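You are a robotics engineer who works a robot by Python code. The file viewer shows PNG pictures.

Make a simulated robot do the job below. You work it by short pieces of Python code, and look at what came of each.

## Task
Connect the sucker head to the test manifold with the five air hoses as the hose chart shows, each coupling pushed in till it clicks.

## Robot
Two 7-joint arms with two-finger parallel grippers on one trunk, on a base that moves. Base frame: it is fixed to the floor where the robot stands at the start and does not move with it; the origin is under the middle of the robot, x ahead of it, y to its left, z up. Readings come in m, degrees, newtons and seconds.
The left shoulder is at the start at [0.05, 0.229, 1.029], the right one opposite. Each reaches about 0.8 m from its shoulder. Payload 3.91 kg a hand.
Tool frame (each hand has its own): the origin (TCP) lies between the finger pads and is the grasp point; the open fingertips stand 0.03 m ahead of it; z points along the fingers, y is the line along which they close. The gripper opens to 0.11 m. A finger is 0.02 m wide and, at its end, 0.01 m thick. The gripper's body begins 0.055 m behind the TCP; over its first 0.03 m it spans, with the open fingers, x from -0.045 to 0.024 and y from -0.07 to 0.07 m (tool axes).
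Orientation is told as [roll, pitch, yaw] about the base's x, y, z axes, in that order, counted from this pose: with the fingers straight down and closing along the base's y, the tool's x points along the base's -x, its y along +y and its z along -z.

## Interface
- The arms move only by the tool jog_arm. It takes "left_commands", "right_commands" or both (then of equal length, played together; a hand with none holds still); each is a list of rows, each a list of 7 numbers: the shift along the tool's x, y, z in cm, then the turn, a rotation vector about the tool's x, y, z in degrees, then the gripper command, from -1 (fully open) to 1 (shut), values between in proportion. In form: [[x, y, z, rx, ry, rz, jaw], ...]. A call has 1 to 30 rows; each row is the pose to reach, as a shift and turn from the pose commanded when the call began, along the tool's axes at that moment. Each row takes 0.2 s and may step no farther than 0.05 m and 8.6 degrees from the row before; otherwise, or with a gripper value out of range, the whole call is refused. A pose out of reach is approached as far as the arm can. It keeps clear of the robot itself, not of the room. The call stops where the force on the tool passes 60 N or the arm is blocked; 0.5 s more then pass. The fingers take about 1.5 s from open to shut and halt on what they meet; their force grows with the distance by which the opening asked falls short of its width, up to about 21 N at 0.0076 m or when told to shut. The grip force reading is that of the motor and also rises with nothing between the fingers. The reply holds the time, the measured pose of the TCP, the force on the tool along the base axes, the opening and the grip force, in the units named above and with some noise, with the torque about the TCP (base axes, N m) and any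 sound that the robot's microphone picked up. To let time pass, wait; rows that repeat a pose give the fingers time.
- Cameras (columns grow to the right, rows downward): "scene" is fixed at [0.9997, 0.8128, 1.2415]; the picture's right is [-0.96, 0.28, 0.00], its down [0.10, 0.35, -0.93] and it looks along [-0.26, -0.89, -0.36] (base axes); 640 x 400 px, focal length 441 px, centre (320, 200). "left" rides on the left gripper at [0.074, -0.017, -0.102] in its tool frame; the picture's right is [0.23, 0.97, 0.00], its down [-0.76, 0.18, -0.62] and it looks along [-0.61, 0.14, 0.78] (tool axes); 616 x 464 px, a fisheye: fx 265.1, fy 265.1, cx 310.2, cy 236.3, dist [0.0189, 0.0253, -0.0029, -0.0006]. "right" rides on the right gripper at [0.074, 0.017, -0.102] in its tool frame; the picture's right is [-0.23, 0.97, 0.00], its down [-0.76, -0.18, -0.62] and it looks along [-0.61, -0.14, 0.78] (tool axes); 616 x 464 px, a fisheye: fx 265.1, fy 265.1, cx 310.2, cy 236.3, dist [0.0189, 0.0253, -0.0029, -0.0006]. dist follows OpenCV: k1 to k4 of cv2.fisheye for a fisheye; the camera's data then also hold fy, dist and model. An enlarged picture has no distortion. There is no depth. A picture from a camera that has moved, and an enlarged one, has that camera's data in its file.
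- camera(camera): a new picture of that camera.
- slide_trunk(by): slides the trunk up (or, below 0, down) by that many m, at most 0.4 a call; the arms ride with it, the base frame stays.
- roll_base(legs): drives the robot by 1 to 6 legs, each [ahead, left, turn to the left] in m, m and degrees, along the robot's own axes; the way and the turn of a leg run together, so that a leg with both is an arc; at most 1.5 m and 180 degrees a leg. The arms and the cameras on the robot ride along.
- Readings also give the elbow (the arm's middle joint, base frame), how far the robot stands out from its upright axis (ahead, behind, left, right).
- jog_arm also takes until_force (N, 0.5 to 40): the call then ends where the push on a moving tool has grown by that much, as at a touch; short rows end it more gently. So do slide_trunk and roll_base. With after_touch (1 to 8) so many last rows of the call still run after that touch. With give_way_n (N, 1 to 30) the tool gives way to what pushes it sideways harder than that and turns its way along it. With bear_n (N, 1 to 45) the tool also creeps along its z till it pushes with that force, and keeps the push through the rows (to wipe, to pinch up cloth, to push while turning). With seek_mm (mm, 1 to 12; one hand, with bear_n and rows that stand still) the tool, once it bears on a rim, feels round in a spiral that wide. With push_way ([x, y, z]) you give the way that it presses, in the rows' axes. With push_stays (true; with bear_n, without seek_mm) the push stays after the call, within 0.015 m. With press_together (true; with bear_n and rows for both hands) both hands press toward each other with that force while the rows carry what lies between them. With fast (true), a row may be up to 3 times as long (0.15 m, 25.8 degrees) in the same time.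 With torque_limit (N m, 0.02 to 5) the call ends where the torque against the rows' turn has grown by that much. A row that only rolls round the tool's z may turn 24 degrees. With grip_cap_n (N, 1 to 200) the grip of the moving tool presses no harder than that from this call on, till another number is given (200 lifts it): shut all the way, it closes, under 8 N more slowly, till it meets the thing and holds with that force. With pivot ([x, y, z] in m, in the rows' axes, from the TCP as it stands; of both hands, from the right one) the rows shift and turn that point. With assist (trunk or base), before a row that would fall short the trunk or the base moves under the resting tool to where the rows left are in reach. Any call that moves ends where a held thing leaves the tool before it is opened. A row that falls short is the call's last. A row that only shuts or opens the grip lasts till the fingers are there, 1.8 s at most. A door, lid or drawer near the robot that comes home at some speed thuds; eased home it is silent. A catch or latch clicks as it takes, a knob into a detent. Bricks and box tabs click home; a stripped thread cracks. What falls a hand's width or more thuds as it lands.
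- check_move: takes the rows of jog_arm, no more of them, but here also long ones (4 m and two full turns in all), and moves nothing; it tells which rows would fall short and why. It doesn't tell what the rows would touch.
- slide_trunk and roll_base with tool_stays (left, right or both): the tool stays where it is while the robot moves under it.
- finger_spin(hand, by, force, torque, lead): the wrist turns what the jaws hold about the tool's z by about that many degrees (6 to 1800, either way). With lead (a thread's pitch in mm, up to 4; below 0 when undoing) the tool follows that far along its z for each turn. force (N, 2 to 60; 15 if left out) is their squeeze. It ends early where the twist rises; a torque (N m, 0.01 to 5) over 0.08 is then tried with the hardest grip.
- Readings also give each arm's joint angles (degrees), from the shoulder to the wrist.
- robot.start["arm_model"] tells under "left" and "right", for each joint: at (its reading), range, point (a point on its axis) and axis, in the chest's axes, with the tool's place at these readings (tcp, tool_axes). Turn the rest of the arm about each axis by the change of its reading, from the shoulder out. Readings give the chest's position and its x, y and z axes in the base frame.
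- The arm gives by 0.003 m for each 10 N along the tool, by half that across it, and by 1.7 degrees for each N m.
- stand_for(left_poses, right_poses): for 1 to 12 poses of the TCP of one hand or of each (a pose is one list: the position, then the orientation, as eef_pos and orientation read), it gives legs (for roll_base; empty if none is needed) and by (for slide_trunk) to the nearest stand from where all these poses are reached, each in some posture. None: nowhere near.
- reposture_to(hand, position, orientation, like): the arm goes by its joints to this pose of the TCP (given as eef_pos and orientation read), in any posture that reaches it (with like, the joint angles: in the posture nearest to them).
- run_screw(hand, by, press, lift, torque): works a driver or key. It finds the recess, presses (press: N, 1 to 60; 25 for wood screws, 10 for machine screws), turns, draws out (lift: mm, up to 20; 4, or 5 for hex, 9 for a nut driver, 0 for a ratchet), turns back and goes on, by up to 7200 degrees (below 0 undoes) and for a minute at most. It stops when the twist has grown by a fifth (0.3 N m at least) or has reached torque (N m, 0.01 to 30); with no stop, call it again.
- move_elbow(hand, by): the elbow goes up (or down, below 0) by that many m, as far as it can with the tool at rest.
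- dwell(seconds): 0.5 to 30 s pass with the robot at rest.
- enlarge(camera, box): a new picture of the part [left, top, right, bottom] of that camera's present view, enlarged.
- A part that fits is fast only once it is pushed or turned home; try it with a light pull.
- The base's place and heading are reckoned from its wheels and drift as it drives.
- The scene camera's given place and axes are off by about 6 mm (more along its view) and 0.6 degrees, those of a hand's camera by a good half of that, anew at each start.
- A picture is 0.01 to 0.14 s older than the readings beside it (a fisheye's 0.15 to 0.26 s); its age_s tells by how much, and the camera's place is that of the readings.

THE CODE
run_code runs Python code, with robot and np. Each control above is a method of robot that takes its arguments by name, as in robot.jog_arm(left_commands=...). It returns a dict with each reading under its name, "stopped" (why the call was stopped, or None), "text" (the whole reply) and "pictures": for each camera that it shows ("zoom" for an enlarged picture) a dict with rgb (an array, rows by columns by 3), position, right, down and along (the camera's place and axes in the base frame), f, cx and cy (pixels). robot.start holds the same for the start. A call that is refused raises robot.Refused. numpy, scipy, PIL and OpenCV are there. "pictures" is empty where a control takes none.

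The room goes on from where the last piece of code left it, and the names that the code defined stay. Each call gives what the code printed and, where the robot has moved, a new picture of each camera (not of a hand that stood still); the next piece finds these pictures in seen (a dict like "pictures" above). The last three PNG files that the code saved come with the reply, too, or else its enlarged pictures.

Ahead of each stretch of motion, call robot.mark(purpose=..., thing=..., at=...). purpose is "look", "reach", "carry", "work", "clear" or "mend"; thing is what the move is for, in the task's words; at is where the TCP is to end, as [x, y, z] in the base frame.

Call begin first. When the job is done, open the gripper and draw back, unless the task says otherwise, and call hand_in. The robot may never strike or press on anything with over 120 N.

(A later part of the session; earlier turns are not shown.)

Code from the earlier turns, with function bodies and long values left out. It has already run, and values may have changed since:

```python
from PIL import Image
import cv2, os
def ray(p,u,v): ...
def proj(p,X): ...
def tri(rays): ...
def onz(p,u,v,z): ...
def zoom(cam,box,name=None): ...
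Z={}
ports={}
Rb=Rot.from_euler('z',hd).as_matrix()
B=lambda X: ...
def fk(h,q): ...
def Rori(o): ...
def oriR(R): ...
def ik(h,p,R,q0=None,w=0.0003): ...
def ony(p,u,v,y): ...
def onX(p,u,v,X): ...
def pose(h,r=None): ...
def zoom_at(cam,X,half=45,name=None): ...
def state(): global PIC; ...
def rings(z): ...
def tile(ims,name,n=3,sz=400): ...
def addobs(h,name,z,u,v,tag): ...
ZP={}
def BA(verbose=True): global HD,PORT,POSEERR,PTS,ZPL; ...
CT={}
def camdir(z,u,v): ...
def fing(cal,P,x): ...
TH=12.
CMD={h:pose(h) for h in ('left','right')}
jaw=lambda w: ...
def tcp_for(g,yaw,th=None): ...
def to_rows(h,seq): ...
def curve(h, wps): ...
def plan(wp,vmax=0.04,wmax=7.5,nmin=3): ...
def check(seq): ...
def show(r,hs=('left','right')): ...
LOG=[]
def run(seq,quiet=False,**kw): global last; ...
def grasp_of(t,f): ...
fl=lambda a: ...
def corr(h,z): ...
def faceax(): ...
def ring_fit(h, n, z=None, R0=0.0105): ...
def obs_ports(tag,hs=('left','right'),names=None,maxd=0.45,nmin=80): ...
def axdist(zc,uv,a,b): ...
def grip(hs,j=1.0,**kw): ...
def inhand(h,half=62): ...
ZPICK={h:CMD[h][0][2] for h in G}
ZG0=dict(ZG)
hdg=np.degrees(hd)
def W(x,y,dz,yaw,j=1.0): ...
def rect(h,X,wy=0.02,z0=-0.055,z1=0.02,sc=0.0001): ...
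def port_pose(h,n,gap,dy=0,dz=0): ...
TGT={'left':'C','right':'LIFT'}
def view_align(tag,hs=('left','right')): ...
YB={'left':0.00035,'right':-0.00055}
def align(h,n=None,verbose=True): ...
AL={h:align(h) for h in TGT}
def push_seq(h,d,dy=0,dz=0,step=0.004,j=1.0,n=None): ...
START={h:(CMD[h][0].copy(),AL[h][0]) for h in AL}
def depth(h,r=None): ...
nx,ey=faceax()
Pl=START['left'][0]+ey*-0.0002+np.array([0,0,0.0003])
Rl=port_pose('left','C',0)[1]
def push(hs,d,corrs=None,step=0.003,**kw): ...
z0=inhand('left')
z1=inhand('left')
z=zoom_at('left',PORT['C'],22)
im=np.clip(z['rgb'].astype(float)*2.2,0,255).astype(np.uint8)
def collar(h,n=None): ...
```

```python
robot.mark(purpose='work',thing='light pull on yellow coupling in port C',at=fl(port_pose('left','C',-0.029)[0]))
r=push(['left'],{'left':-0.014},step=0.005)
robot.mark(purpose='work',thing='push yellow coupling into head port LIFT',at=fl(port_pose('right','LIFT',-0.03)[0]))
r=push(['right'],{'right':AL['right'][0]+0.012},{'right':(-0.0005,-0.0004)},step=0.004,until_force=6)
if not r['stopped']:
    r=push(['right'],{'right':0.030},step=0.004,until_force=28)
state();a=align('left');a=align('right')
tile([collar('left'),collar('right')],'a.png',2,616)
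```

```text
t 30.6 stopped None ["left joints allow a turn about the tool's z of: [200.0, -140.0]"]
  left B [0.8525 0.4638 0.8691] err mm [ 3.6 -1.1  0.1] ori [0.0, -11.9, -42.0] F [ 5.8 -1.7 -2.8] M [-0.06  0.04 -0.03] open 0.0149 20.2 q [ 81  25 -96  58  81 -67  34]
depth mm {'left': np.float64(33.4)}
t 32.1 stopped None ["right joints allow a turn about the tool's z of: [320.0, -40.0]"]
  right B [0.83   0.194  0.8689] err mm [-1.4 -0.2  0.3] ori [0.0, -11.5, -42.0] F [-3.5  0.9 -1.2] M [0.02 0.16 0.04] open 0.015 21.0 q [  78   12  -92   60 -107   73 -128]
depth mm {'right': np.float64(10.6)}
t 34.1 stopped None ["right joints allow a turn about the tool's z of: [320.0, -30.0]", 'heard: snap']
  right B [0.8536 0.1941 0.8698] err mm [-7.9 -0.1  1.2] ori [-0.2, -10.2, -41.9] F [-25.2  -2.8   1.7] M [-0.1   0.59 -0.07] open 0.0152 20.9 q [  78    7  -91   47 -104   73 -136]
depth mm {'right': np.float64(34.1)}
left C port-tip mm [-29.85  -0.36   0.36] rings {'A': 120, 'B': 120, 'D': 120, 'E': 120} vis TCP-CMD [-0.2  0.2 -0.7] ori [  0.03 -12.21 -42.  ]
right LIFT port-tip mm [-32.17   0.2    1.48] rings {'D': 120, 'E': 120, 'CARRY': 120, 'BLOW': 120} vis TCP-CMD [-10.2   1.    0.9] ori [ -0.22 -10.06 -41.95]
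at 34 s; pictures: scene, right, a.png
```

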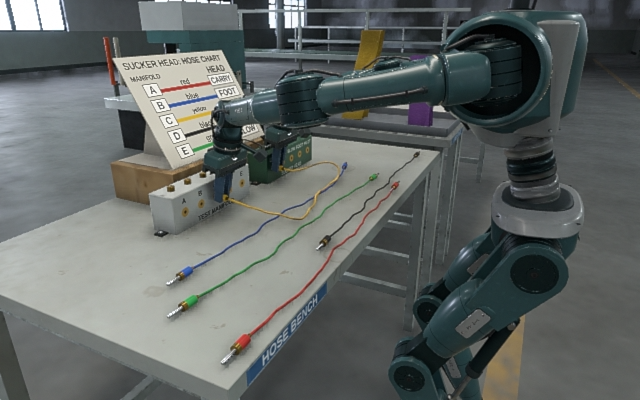

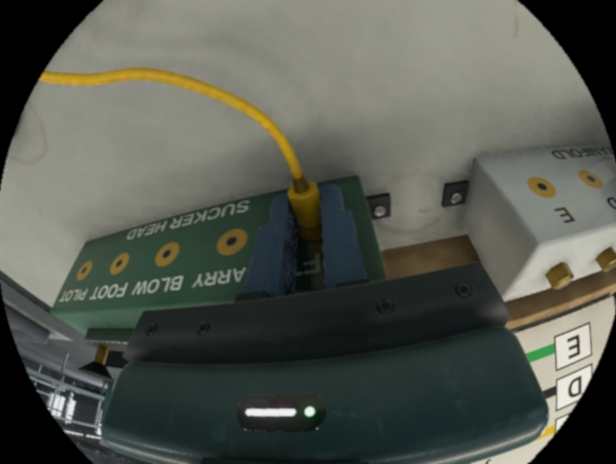

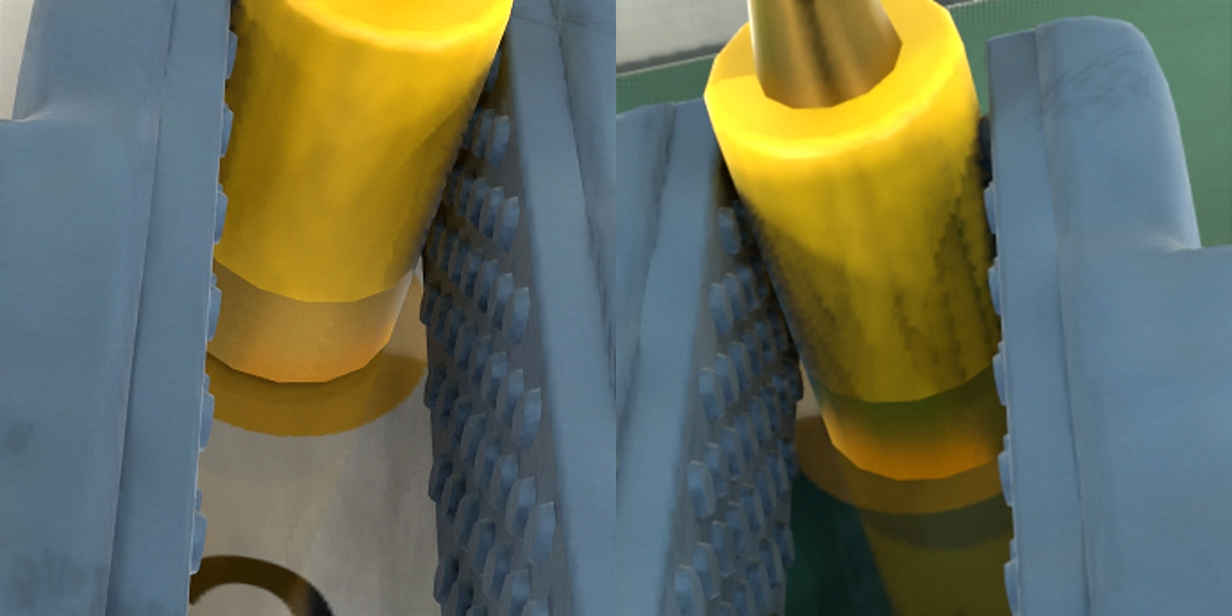

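```python
for r_ in LOG[-5:]:
    show(r_,['left']);print('   depth',round(depth('left',r_)*1000,1))
z=inhand('left');im=np.clip(z['rgb']*1.8,0,255).astype(np.uint8)
zs=zoom_at('scene',ports['C'],40)
tile([im,zs['rgb']],'a.png',2,616)
```

```text
t 28.6 stopped None ["left joints allow a turn about the tool's z of: [200.0, -140.0]"]
  left B [0.8488 0.4635 0.8683] err mm [-0.1 -1.4 -0.7] ori [0.2, -11.3, -42.0] F [-9.3  0.  -0.6] M [0.01 0.23 0.  ] open 0.0149 21.3 q [ 81  25 -96  57  82 -68  33]
   depth 29.6
t 29.8 stopped None ["left joints allow a turn about the tool's z of: [200.0, -140.0]", 'heard: snap']
  left B [0.8528 0.4643 0.8688] err mm [ 3.9 -0.6 -0.2] ori [0.3, -10.4, -42.0] F [-22.7   2.5   3.3] M [0.07 0.49 0.03] open 0.0151 20.8 q [ 81  23 -96  54  83 -69  31]
   depth 33.6
t 30.6 stopped None ["left joints allow a turn about the tool's z of: [200.0, -140.0]"]
  left B [0.8525 0.4638 0.8691] err mm [ 3.6 -1.1  0.1] ori [0.0, -11.9, -42.0] F [ 5.8 -1.7 -2.8] M [-0.06  0.04 -0.03] open 0.0149 20.2 q [ 81  25 -96  58  81 -67  34]
   depth 33.4
t 32.1 stopped None ["right joints allow a turn about the tool's z of: [320.0, -40.0]"]
  left B [0.8524 0.464  0.8691] err mm [ 3.5 -1.   0.1] ori [0.0, -12.3, -42.0] F [ 6.9 -1.2 -4. ] M [-0.04  0.03 -0.05] open 0.0149 21.2 q [ 81  25 -96  58  81 -67  34]
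   depth 33.3
t 34.1 stopped None ["right joints allow a turn about the tool's z of: [320.0, -30.0]", 'heard: snap']
  left B [0.8487 0.4636 0.8691] err mm [-0.2 -1.3  0.1] ori [0.1, -12.3, -42.0] F [ 8.4  0.2 -5.2] M [-0.01  0.01  0.  ] open 0.0149 20.6 q [ 81  25 -96  58  81 -67  34]
   depth 29.6
at 34 s; pictures: a.png
```

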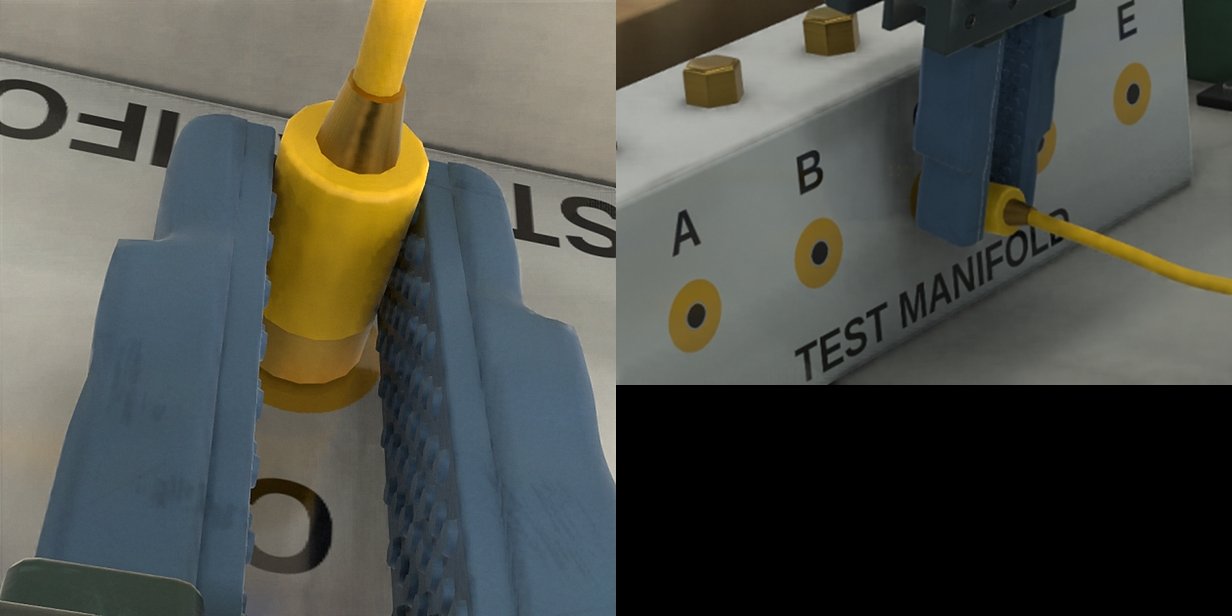

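```python
robot.mark(purpose='work',thing='light pull on yellow coupling in port LIFT',at=fl(port_pose('right','LIFT',-0.031)[0]))
r=push(['right'],{'right':-0.0105},step=0.004);show(r,['left']);print(depth('left'))
state();a=align('left');a=align('right')
tile([collar('left'),collar('right')],'a.png',2,616)
for r_ in LOG[-7:]: print(B(np.array(r_['chest position'])),r_['chest axes'][2],r_['robot x, y, heading'])
```

```text
t 35.0 stopped None ["right joints allow a turn about the tool's z of: [310.0, -40.0]"]
  right B [0.8529 0.1941 0.8693] err mm [ 2.  -0.2  0.7] ori [0.0, -11.9, -42.0] F [ 2.3  0.4 -1.9] M [-0.02  0.11 -0.02] open 0.015 20.3 q [  78    9  -91   51 -106   72 -134]
depth mm {'right': np.float64(33.5)}
t 35.0 stopped None ["right joints allow a turn about the tool's z of: [310.0, -40.0]"]
  left B [0.8488 0.4636 0.8692] err mm [-0.1 -1.3  0.2] ori [0.1, -12.0, -42.1] F [ 3.4  0.5 -0.8] M [-0.01 -0.01  0.01] open 0.0149 20.3 q [ 81  26 -96  59  81 -67  34]
0.02969342715425531
left C port-tip mm [-29.88  -0.37   0.37] rings {'A': 120, 'B': 120, 'D': 120, 'E': 120} vis TCP-CMD [-0.1  0.2 -0.7] ori [  0.01 -12.18 -42.  ]
right LIFT port-tip mm [-33.11   0.37   0.48] rings {'D': 120, 'E': 120, 'CARRY': 120, 'BLOW': 120, 'FOOT': 120} vis TCP-CMD [0.5 0.7 0.3] ori [ -0.12 -11.77 -41.99]
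[0.2276 0.2476 1.1698] [-0.0001, -0.0001, 1.0] [0.3329, 0.0357, -40.2]
[0.2265 0.2488 1.1691] [-0.0005, 0.0006, 1.0] [0.3329, 0.0358, -40.2]
[0.2249 0.2473 1.1683] [-0.0019, 0.0017, 1.0] [0.3328, 0.0359, -40.2]
[0.2284 0.2483 1.1685] [0.0009, -0.0007, 1.0] [0.3331, 0.0355, -40.2]
[0.2277 0.2483 1.1686] [0.0007, -0.0006, 1.0] [0.3328, 0.0358, -40.2]
[0.2263 0.2482 1.1693] [-0.0009, 0.0005, 1.0] [0.3328, 0.0358, -40.2]
[0.2273 0.2484 1.1701] [0.0007, -0.0007, 1.0] [0.3331, 0.0356, -40.2]
at 35 s; pictures: scene, a.png
```

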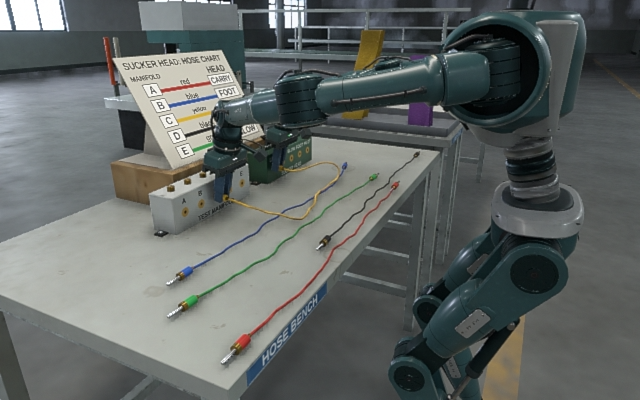

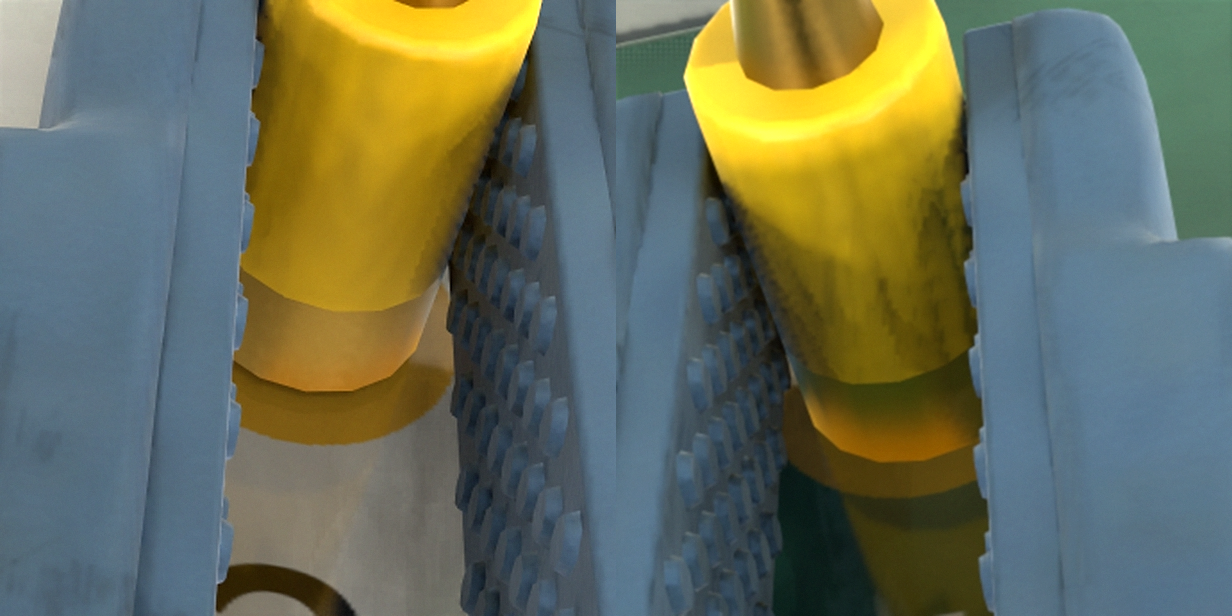

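```python
robot.mark(purpose='clear',thing='yellow coupling in port LIFT',at=fl(CMD['right'][0]))
r=grip(['right'],jaw(0.034))
robot.mark(purpose='work',thing='press yellow coupling home in manifold port C',at=fl(port_pose('left','C',-0.033)[0]))
r=push(['left'],{'left':0.013},step=0.003,until_force=30)
robot.mark(purpose='work',thing='light pull on yellow coupling in port C',at=fl(port_pose('left','C',-0.032)[0]))
r=push(['left'],{'left':-0.011},step=0.004)
state();a=align('left')
tile([collar('left'),collar('right')],'a.png',2,616)
```

```text
t 35.9 stopped None ["right joints allow a turn about the tool's z of: [310.0, -40.0]"]
  right B [0.8526 0.1941 0.8686] err mm [ 1.7 -0.1 -0. ] ori [0.0, -11.7, -42.1] F [0.9 0.  1. ] M [-0.02 -0.01  0.03] open 0.0339 0.1 q [  78    9  -91   51 -106   72 -133]
t 37.3 stopped None ["left joints allow a turn about the tool's z of: [200.0, -140.0]"]
  left B [0.8519 0.4642 0.87  ] err mm [-10.   -0.7   1. ] ori [0.1, -10.7, -42.0] F [-22.1   0.2   3. ] M [ 0.05  0.39 -0.01] open 0.015 21.1 q [ 80  24 -95  54  82 -69  31]
depth mm {'left': np.float64(32.8)}
t 38.2 stopped None ["left joints allow a turn about the tool's z of: [200.0, -140.0]"]
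  left B [0.8515 0.4627 0.8681] err mm [ 0.7 -2.3 -0.9] ori [0.1, -12.0, -42.1] F [ 1.8 -0.9 -1.3] M [0.02 0.07 0.  ] open 0.0149 21.2 q [ 80  25 -95  58  81 -68  34]
depth mm {'left': np.float64(32.4)}
left C port-tip mm [-31.78  -0.32   0.71] rings {'A': 120, 'B': 120, 'D': 120, 'E': 120} vis TCP-CMD [-0.1  0.1 -0.8] ori [  0.12 -11.88 -42.01]
at 38 s; pictures: scene, right, a.png
```

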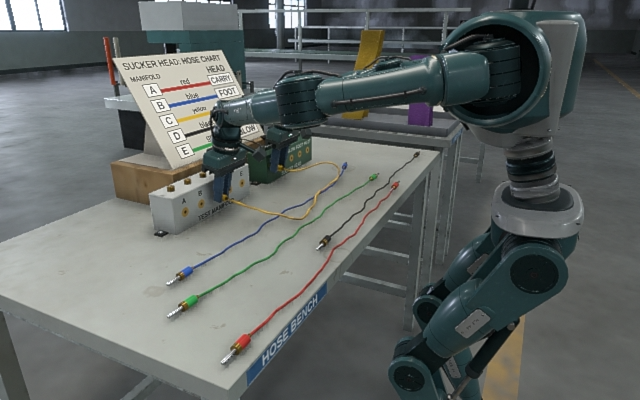

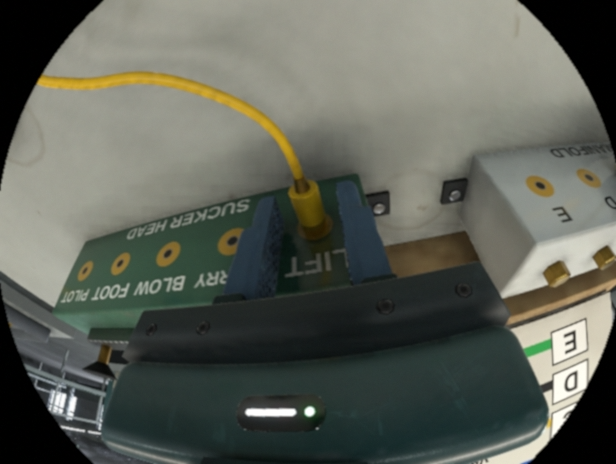

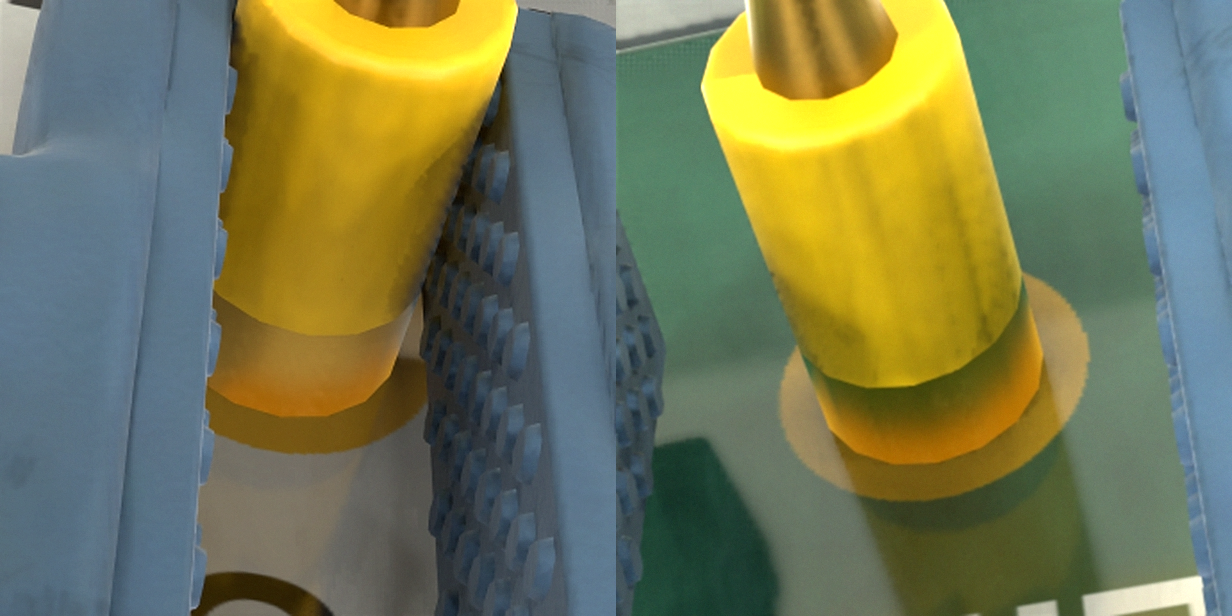

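```python
def topview(h,z,c,half=0.06,sc=0.0002,zz=None):
    zc=corr(h,z) if h!='scene' else z
    a=np.arange(half,-half,-sc);Y,X=np.meshgrid(c[1]+a,c[0]+a)
    Wd=np.stack([X,Y,np.full_like(X,ZPL if zz is None else zz)],-1)@Rb.T
    uv=proj(zc,Wd.reshape(-1,3)).reshape(*Y.shape,2).astype(np.float32)-0.5
    im=cv2.remap(z['rgb'],uv[...,0],uv[...,1],cv2.INTER_LINEAR)
    return im
def tv2w(c,u,v,half=0.06,sc=0.0002): return Rb@np.array([c[0]+half-v*sc,c[1]+half-u*sc,ZPL])
CC={'blueL':(0.735,0.74),'greenL':(0.66,0.81),'redL':(0.52,0.86),'redR':(0.525,0.08),'blackR':(0.55,-0.27),'greenR':(0.605,0.035)}
tile([topview('left' if n[-1]=='L' else 'right',ZP['left' if n[-1]=='L' else 'right',n],c) for n,c in CC.items()],'a.png',3,600)
```

```text
at 38 s; pictures: a.png
```

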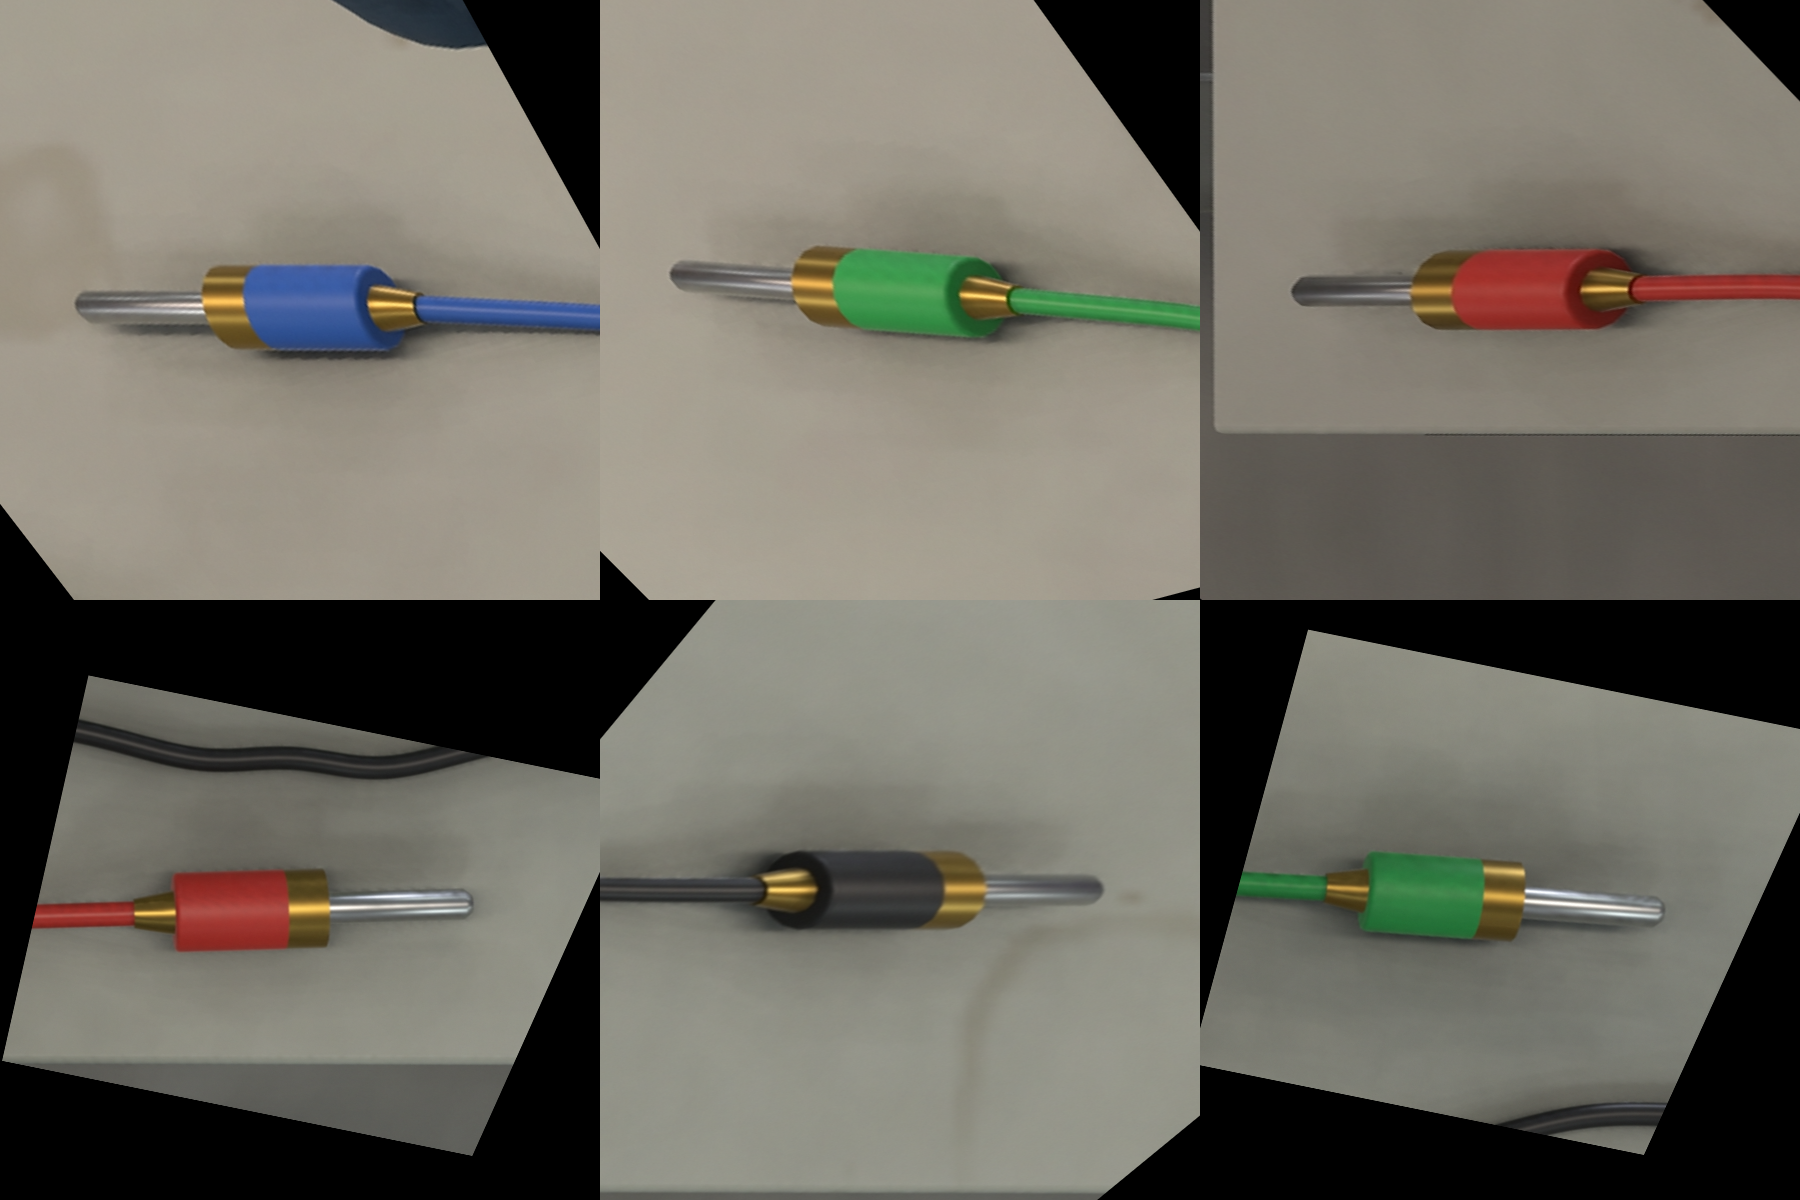

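```python
END={}
for n,(t,f) in {'blueL':((78,306),(420,309)),'greenL':((73,275),(415,300)),'redL':((95,291),(438,288)),'redR':((473,302),(134,313)),'blackR':((501,289),(160,290)),'greenR':((464,311),(126,287))}.items():
    END[n]=(tv2w(CC[n],*t),tv2w(CC[n],*f))
for n in ('blueR','blackL'): END[n]=(PTS[n+'_t'].copy(),PTS[n+'_f'].copy())
def gb(n):
    g,y=grasp_of(*END[n]);b=B(g);return b[0],b[1],y-hdg
for n in END: print(n,np.round(gb(n),4))
ZA=0.8062
CMD['left']=(CMD['left'][0]+Rb@[0.0003,-0.0008,-0.0005],CMD['left'][1])
robot.mark(purpose='clear',thing='yellow coupling in port C',at=fl(CMD['left'][0]))
r=grip(['left'],jaw(0.034))
def leave(h): 
    nx,ey=faceax();return (CMD[h][0]+[0,0,0.03]-nx*0.008,CMD[h][1],jaw(0.034))
xl,yl,al=gb('blueL');xr,yr,ar=gb('blueR');jo=jaw(0.034)
seq=plan({'left':[leave('left'),W(0.78,0.6,0.10,45,jo),W(xl,yl,0.04,al,jo)],'right':[leave('right'),W(0.78,0.07,0.11,-45,jo),W(xr,yr,0.04,ar,jo)]})
c=check(seq)
if 'every row' in c['text']:
    robot.mark(purpose='reach',thing='blue air hose couplings',at=fl(W(xl,yl,0,al)[0]))
    r=run(seq)
def hover_view(col):
    global HC
    state();HC={};ims=[]
    for h,n in (('left',col+'L'),('right',col+'R')):
        m=(END[n][0]+END[n][1])/2;HC[h]=B(m)[:2]
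        im=topview(h,zoom_at(h,m,90),HC[h]);
        for X in END[n]:
            b=B(X);cv2.drawMarker(im,(int(round((HC[h][1]+0.06-b[1])/0.0002)),int(round((HC[h][0]+0.06-b[0])/0.0002))),(255,0,255),0,12)
        ims.append(im)
        print(h,'cam-implied TCP - CMD',(B(PIC[h]['position']-CMD[h][1]@CT[h][0]-CMD[h][0])*1000).round(1))
    tile(ims,'a.png',2,600)
    zoom('scene',[160,125,400,275],'b.png')
hover_view('blue')
```

```text
blueL [ 0.7334  0.7362 89.4974]
greenL [ 0.6615  0.8072 85.8191]
redL [ 0.5222  0.8527 90.5011]
redR [  0.523    0.0933 -88.1415]
blackR [  0.5521  -0.2621 -89.832 ]
greenR [  0.6062   0.05   -94.0615]
blueR [  0.7318  -0.0222 -90.4091]
blackL [ 0.5547  0.4967 93.0124]
t 38.7 stopped None ["left joints allow a turn about the tool's z of: [200.0, -140.0]"]
  left B [0.8507 0.4633 0.8693] err mm [-0.5 -0.9  0.8] ori [0.1, -12.0, -42.1] F [ 0.4  0.9 -0.2] M [ 0.02  0.03 -0.02] open 0.0338 0.1 q [ 80  25 -95  58  81 -68  34]
{'left': 29, 'right': 29} every row is in reach
t 44.9 stopped None ["left joints allow a turn about the tool's z of: [270.0, -70.0]", "right joints allow a turn about the tool's z of: [220.0, -130.0]"]
  left B [0.7318 0.7302 0.8718] err mm [-1.5 -0.4 -0.4] ori [0.2, -12.0, 47.4] F [ 0.5 -0.4 -0.6] M [ 0.06 -0.   -0.01] open 0.0338 0.0 q [ 82  57 -99  71  79 -77 105]
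  right B [ 0.7335 -0.016   0.8741] err mm [1.7 0.6 1.9] ori [-0.1, -12.2, -132.1] F [-0.3  0.2 -0.5] M [ 0.01 -0.03 -0.01] open 0.0339 0.0 q [  76   45  -90   89 -108   90  -42]
left cam-implied TCP - CMD [-1.5 -1.3 -0.2]
right cam-implied TCP - CMD [ 1.5  0.7 -0.1]
at 45 s; pictures: scene, right, left, a.png, b.png
```

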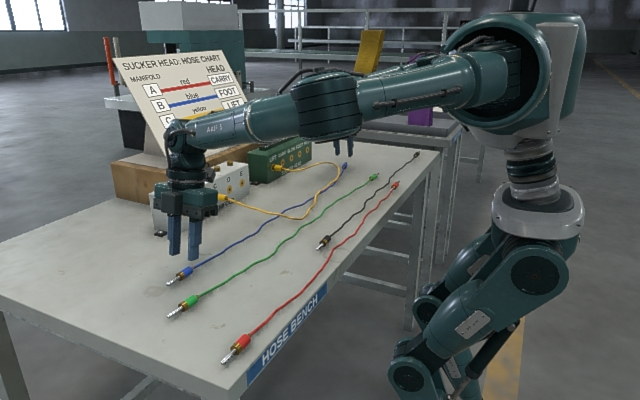

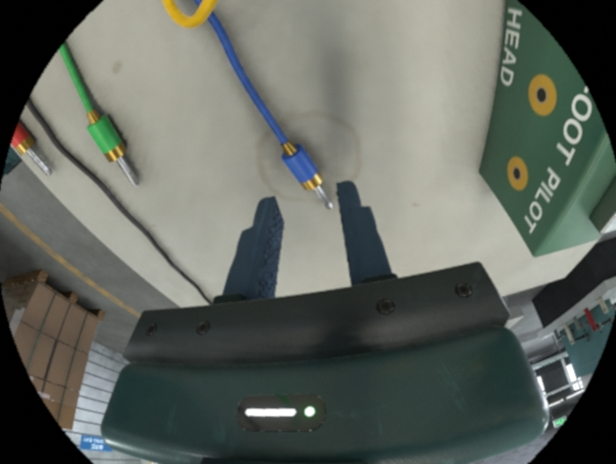

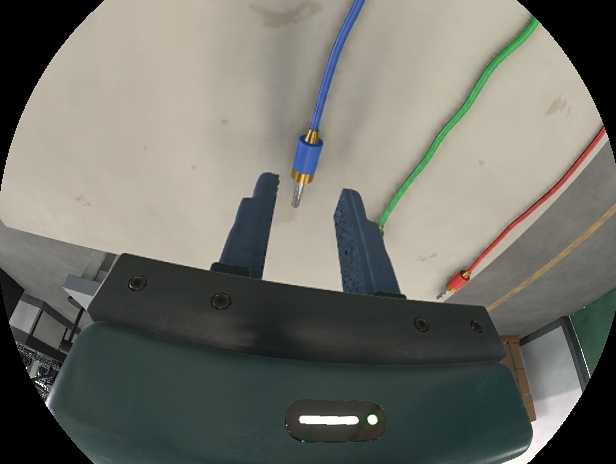

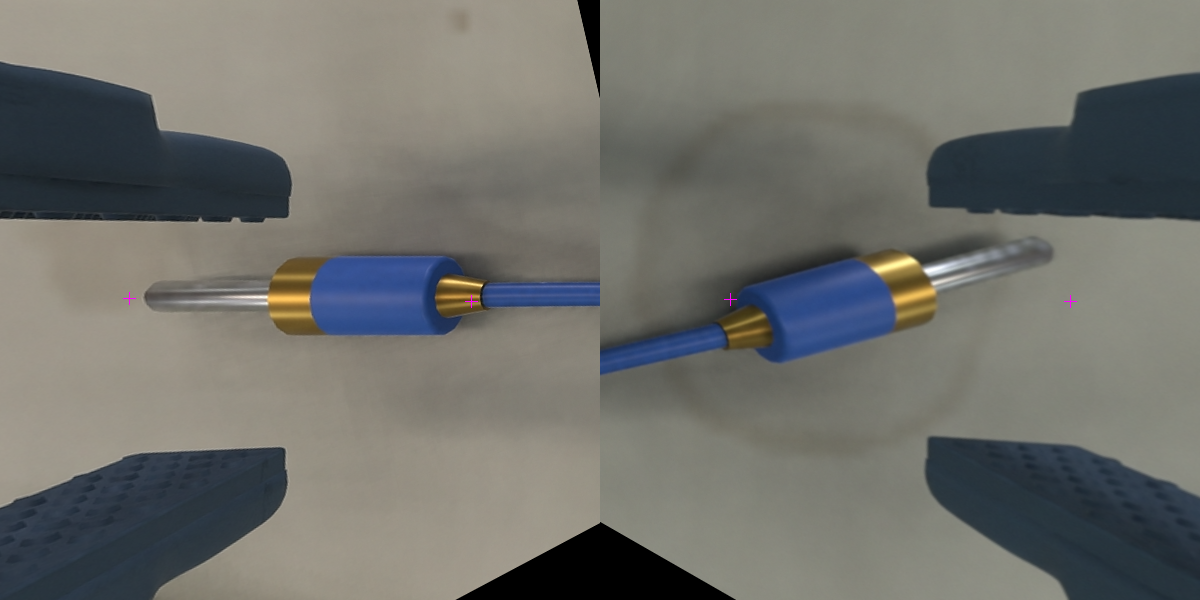

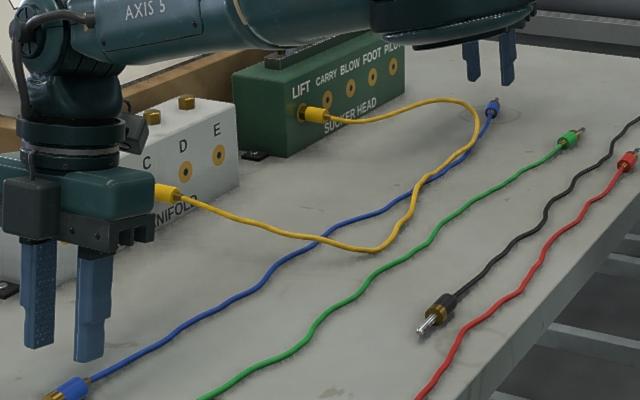

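```python
def pick(col,marks,w=0.03):
    global ZG0
    wp={}
    for h,n in (('left',col+'L'),('right',col+'R')):
        ec=PIC[h]['position']-CMD[h][1]@CT[h][0]-CMD[h][0];er=pose(h)[0]-CMD[h][0];e=(ec+er)/2*0.9
        CMD[h]=(CMD[h][0]+e,CMD[h][1])
        sh=(e-ec)*[1,1,0]
        END[n]=tuple(tv2w(HC[h],*uv)+sh for uv in marks[h])
        x,y,a=gb(n);print(n,round(x,4),round(y,4),round(a,1),'len',np.linalg.norm(END[n][0]-END[n][1]).round(4))
        wp[h]=[W(x,y,0.015,a,jaw(w)),W(x,y,0,a,jaw(w))]
    robot.mark(purpose='reach',thing=col+' air hose couplings',at=fl(wp['left'][-1][0]))
    r=run(plan(wp,vmax=0.014,wmax=6))
    if r['stopped'] or any(r[h+'_ft_force'][2]>3 for h in wp): return r
    r0=r;r=grip(list(wp));state()
    for h in wp:
        zs=[r0[h+'_eef_pos'][2],r[h+'_eef_pos'][2],(PIC[h]['position']-CMD[h][1]@CT[h][0])[2]]
        print(h,'z',np.round(zs,4),CMD[h][0][2].round(4))
        P=CMD[h][0].copy();P[2]=np.mean(zs+[P[2]]);CMD[h]=(P,CMD[h][1]);ZPICK[h]=P[2]
    ZG0={h:hand_zoom(h) for h in wp}
    tile([hand_overlay(h,ZG0[h]) for h in wp],'a.png',2,616)
    return r
def hand_zoom(h): return zoom(h,[258,160,358,260] if h=='left' else [262,170,362,270])
TIPH={'left':0.048,'right':0.048}
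def hand_overlay(h,z):
    zc=corr(h,z);im=z['rgb'].copy()
    R=np.array([z['right'],z['down'],z['along']]).T@CT[h][1].T;P=z['position']-R@CT[h][0]
    a=R@np.array([-np.cos(np.radians(TH)),0,np.sin(np.radians(TH))]);g=P+R[:,2]*(ZPICK[h]-ZPL)/np.cos(np.radians(TH))+R[:,1]*YB[h];up=np.cross(a,R[:,1])
    T=TIPH[h]
    for s,rad in ((T-0.0015,0.0031),(T-0.030,0.008),(T-0.038,0.008),(T-0.06,0.0048),(T-0.068,0.0028)):
        for p in proj(zc,[g+a*s+rad*(np.cos(t)*R[:,1]+np.sin(t)*up) for t in np.linspace(0,2*np.pi,30)]): cv2.circle(im,tuple((p-0.5).round().astype(int)),1,(255,0,255),-1)
    return im
r=pick('blue',{'left':((147,296),(487,295)),'right':((451,249),(121,337))})
```

```text
blueL 0.7346 0.7333 90.2 len 0.068
blueR 0.7294 -0.0199 -75.1 len 0.0683
t 46.4 stopped None ["left joints allow a turn about the tool's z of: [270.0, -60.0]", "right joints allow a turn about the tool's z of: [260.0, -120.0]"]
  left B [0.735  0.7287 0.8319] err mm [ 0.4  0.9 -0.3] ori [0.0, -11.9, 47.9] F [0.7 0.1 0.8] M [-0.02 -0.02 -0.03] open 0.0309 0.1 q [ 78  54 -98  67  78 -73 105]
  right B [ 0.7277 -0.0154  0.8312] err mm [-0.2 -0.8 -1. ] ori [0.0, -12.2, -117.0] F [ 1.  -0.3  1.5] M [-0.02 -0.06 -0.05] open 0.0312 0.0 q [  73   46  -92   90 -113   82  -55]
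t 47.2 stopped None ["left joints allow a turn about the tool's z of: [270.0, -60.0]", "right joints allow a turn about the tool's z of: [260.0, -120.0]"]
  left B [0.7353 0.7283 0.8322] err mm [ 0.7  0.5 -0. ] ori [0.0, -12.0, 48.3] F [-0.3  0.2  0.5] M [ 0.03  0.01 -0.01] open 0.0149 20.8 q [ 78  54 -98  67  78 -73 105]
  right B [ 0.7274 -0.0153  0.8312] err mm [-0.6 -0.7 -1. ] ori [0.0, -12.2, -117.0] F [ 0.2 -0.5 -0.9] M [0.01 0.03 0.  ] open 0.0148 21.2 q [  73   46  -92   90 -113   82  -55]
left z [0.8319 0.8322 0.8337] 0.8322
right z [0.8312 0.8312 0.8315] 0.8322
at 47 s; pictures: scene, right, left, a.png
```

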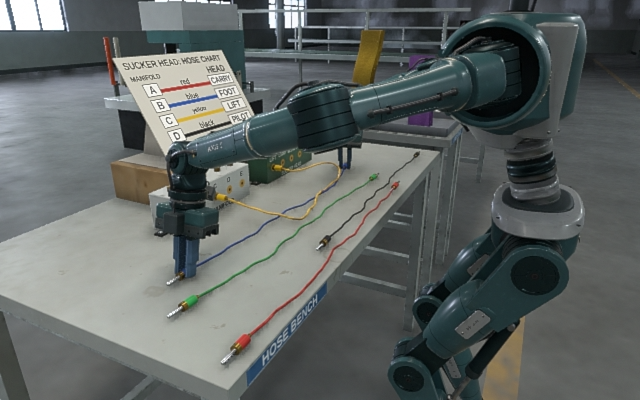

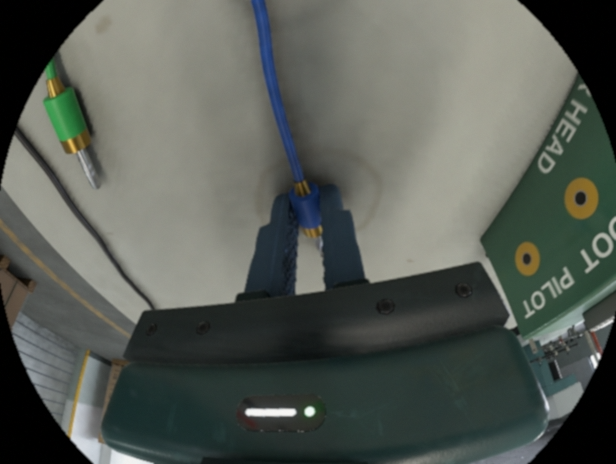

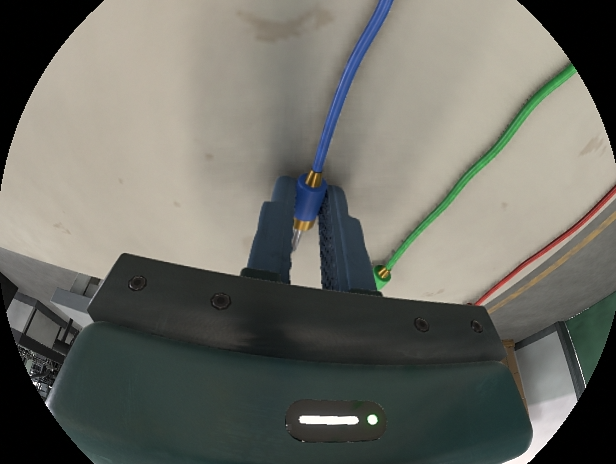

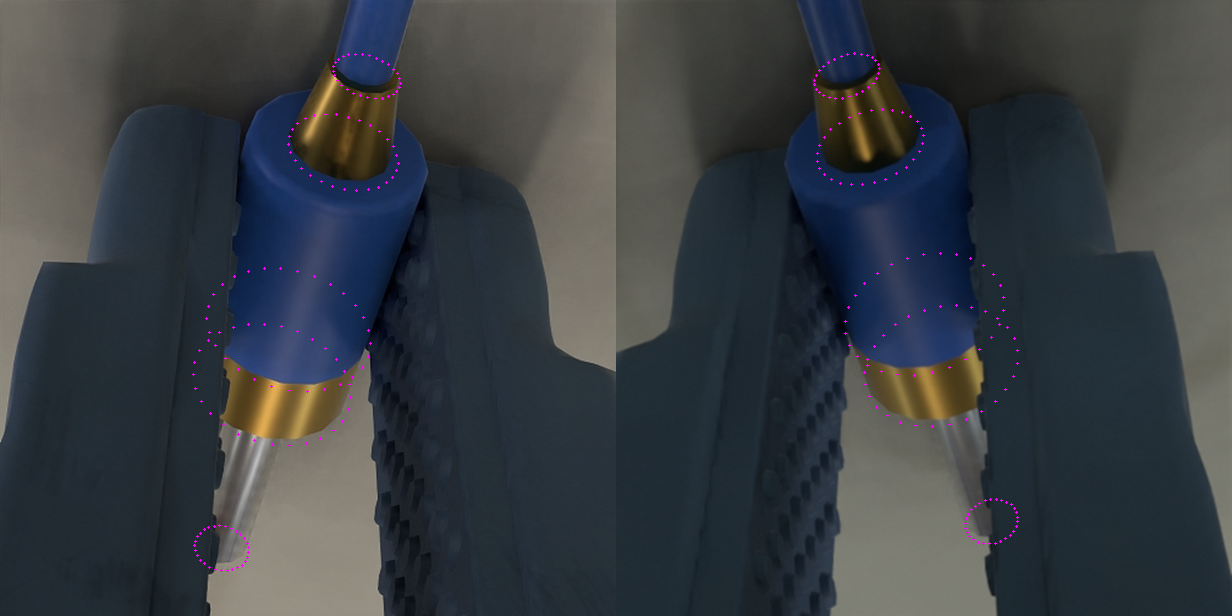

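```python
TGT={'left':'B','right':'FOOT'}
seq=plan({'left':[W(0.735,0.722,0.025,87),W(0.768,0.62,0.06,22),W(0.795,0.527,0.042,0),(*port_pose('left','B',0.005),1.0)],
          'right':[W(0.73,-0.016,0.02,-72),W(0.765,0.012,0.05,-18),W(0.795,0.028,0.04,0),(*port_pose('right','FOOT',0.005),1.0)]},vmax=0.035)
c=check(seq)
def pre_view():
    global AL,START
    state();AL={h:align(h) for h in TGT};START={h:(CMD[h][0].copy(),AL[h][0]) for h in AL}
    ims=[]
    for h in TGT:
        z=zoom(h,[248,165,368,285] if h=='left' else [252,170,372,290]);z['rgb']=np.clip(z['rgb']*1.6,0,255).astype(np.uint8);ims.append(hand_overlay(h,z))
    tile(ims,'a.png',2,616);zoom('scene',[160,125,400,275],'b.png')
if 'every row' in c['text']:
    robot.mark(purpose='carry',thing='blue air hose couplings to manifold B and head FOOT',at=fl(port_pose('left','B',0.005)[0]))
    r=run(seq);pre_view()
```

```text
{'left': 27, 'right': 27} every row is in reach
t 48.4 stopped stopped in row 5 (left hand): the held thing left the tool; the commanded pose is now the measured one ["left joints allow a turn about the tool's z of: [270.0, -70.0]", "right joints allow a turn about the tool's z of: [260.0, -120.0]", 'stopped in row 5 (left hand): the held thing left the tool; the commanded pose is now the measured one']
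  left B [0.7351 0.7149 0.8594] err mm [-78.9 194.7 -10.1] ori [0.0, -12.0, 44.4] F [ 1.3  0.9 -0.3] M [ 0.02 -0.02 -0.02] open 0.0 16.9 q [ 80  56 -99  72  78 -75 104]
  right B [ 0.7272 -0.0118  0.8527] err mm [-85.4 -41.6 -15.8] ori [0.0, -12.3, -113.7] F [ 0.1 -0.3 -0.7] M [-0.01 -0.03  0.  ] open 0.0149 20.9 q [  74   46  -92   93 -112   84  -57]
left B port-tip mm [ 133.69 -249.94   10.35] rings {} vis TCP-CMD [ 1.1  2.  -0.2] ori [  0.05 -12.08  44.27]
right FOOT port-tip mm [127.53  92.49  16.38] rings {'FOOT': 120, 'PILOT': 120} vis TCP-CMD [ 0.4  0.3 -0.5] ori [   0.04  -12.14 -114.1 ]
at 48 s; pictures: scene, right, left, a.png, b.png
```

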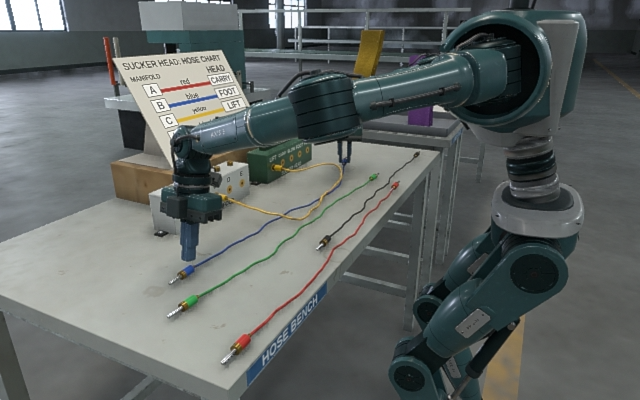

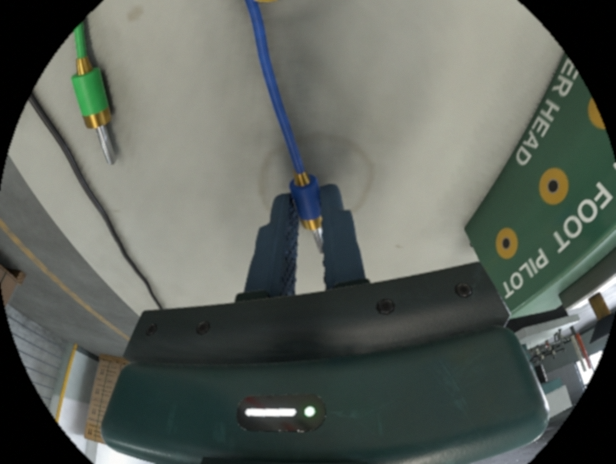

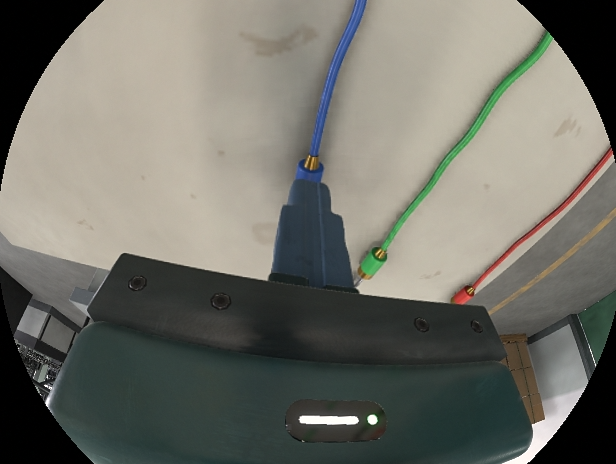

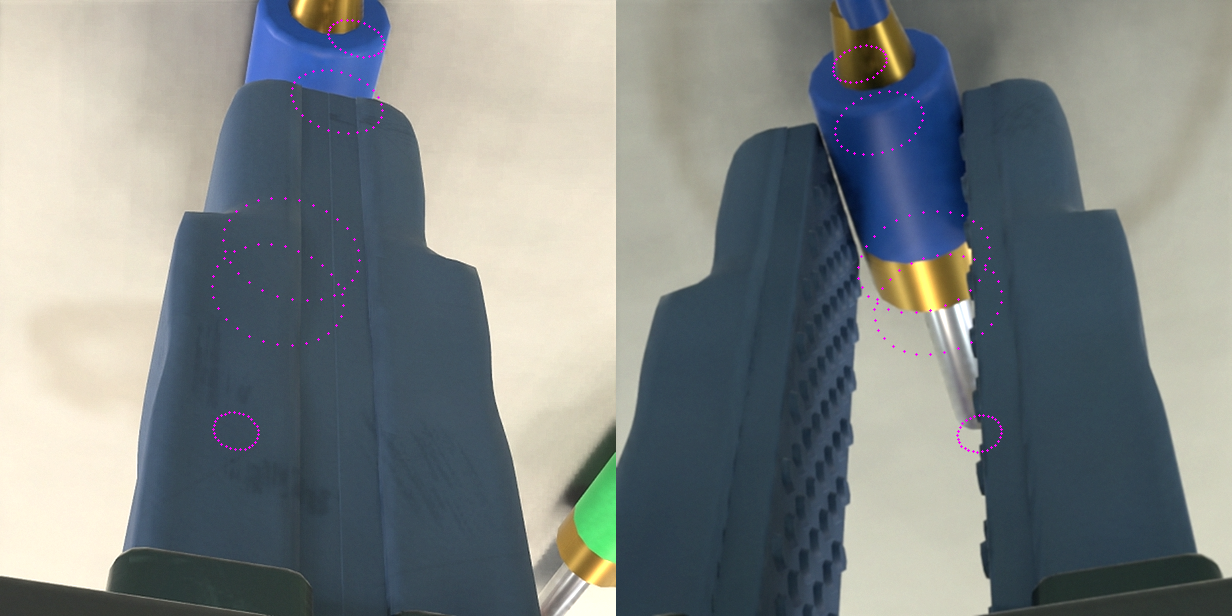

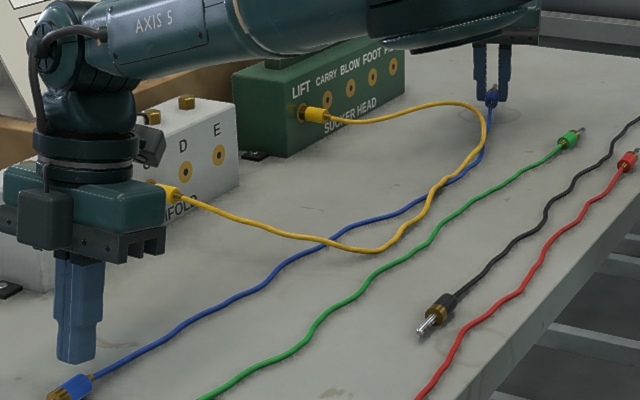

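```python
print(LOG[-1]['text'])
state()
zr=hand_zoom('right');Z['slip']=zr
zs=zoom('scene',[325,140,373,170]);zs2=zoom('scene',[140,180,252,290]);Z['gripbody']=zs2
tile([zr['rgb'],ZG0['right']['rgb']],'a.png',2,616)
Image.fromarray(zs['rgb']).save('b.png');Image.fromarray(zs2['rgb']).save('c.png')
```

```text
time_s: 48.4
left_eef_pos: [1.0245, 0.0421, 0.8594]
left_orientation: [0.0, -12.0, 44.4]
left_ft_force: [1.5, -0.2, -0.3]
left_moment: [0.0, -0.03, -0.02]
left_opening: 0.0
left_gripper_force: 16.9
left_joint angles: [80.3, 55.7, -98.6, 71.6, 77.8, -75.1, 104.3]
left_elbow: [0.8228, 0.2426, 1.1359]
right_eef_pos: [0.5338, -0.494, 0.8527]
right_orientation: [0.0, -12.3, -113.7]
right_ft_force: [-0.1, -0.3, -0.7]
right_moment: [-0.03, -0.02, 0.0]
right_opening: 0.0149
right_gripper_force: 20.9
right_joint angles: [74.4, 46.2, -91.9, 92.6, -112.1, 83.9, -56.8]
right_elbow: [0.2596, -0.4733, 1.108]
left joints allow a turn about the tool's z of: [270.0, -70.0]
right joints allow a turn about the tool's z of: [260.0, -120.0]
trunk travel left (down, up): [-0.39, 0.113]
robot x, y, heading: [0.3329, 0.0358, -40.2]
stands out: [0.578, 0.295, 0.536, 0.502]
chest position: [0.3353, 0.0334, 1.1703]
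chest axes: [[0.7636, -0.6457, 0.0001], [0.6457, 0.7636, 0.0001], [-0.0001, 0.0, 1.0]]
stopped in row 5 (left hand): the held thing left the tool; the commanded pose is now the measured one
at 48 s; pictures: a.png, b.png, c.png
```

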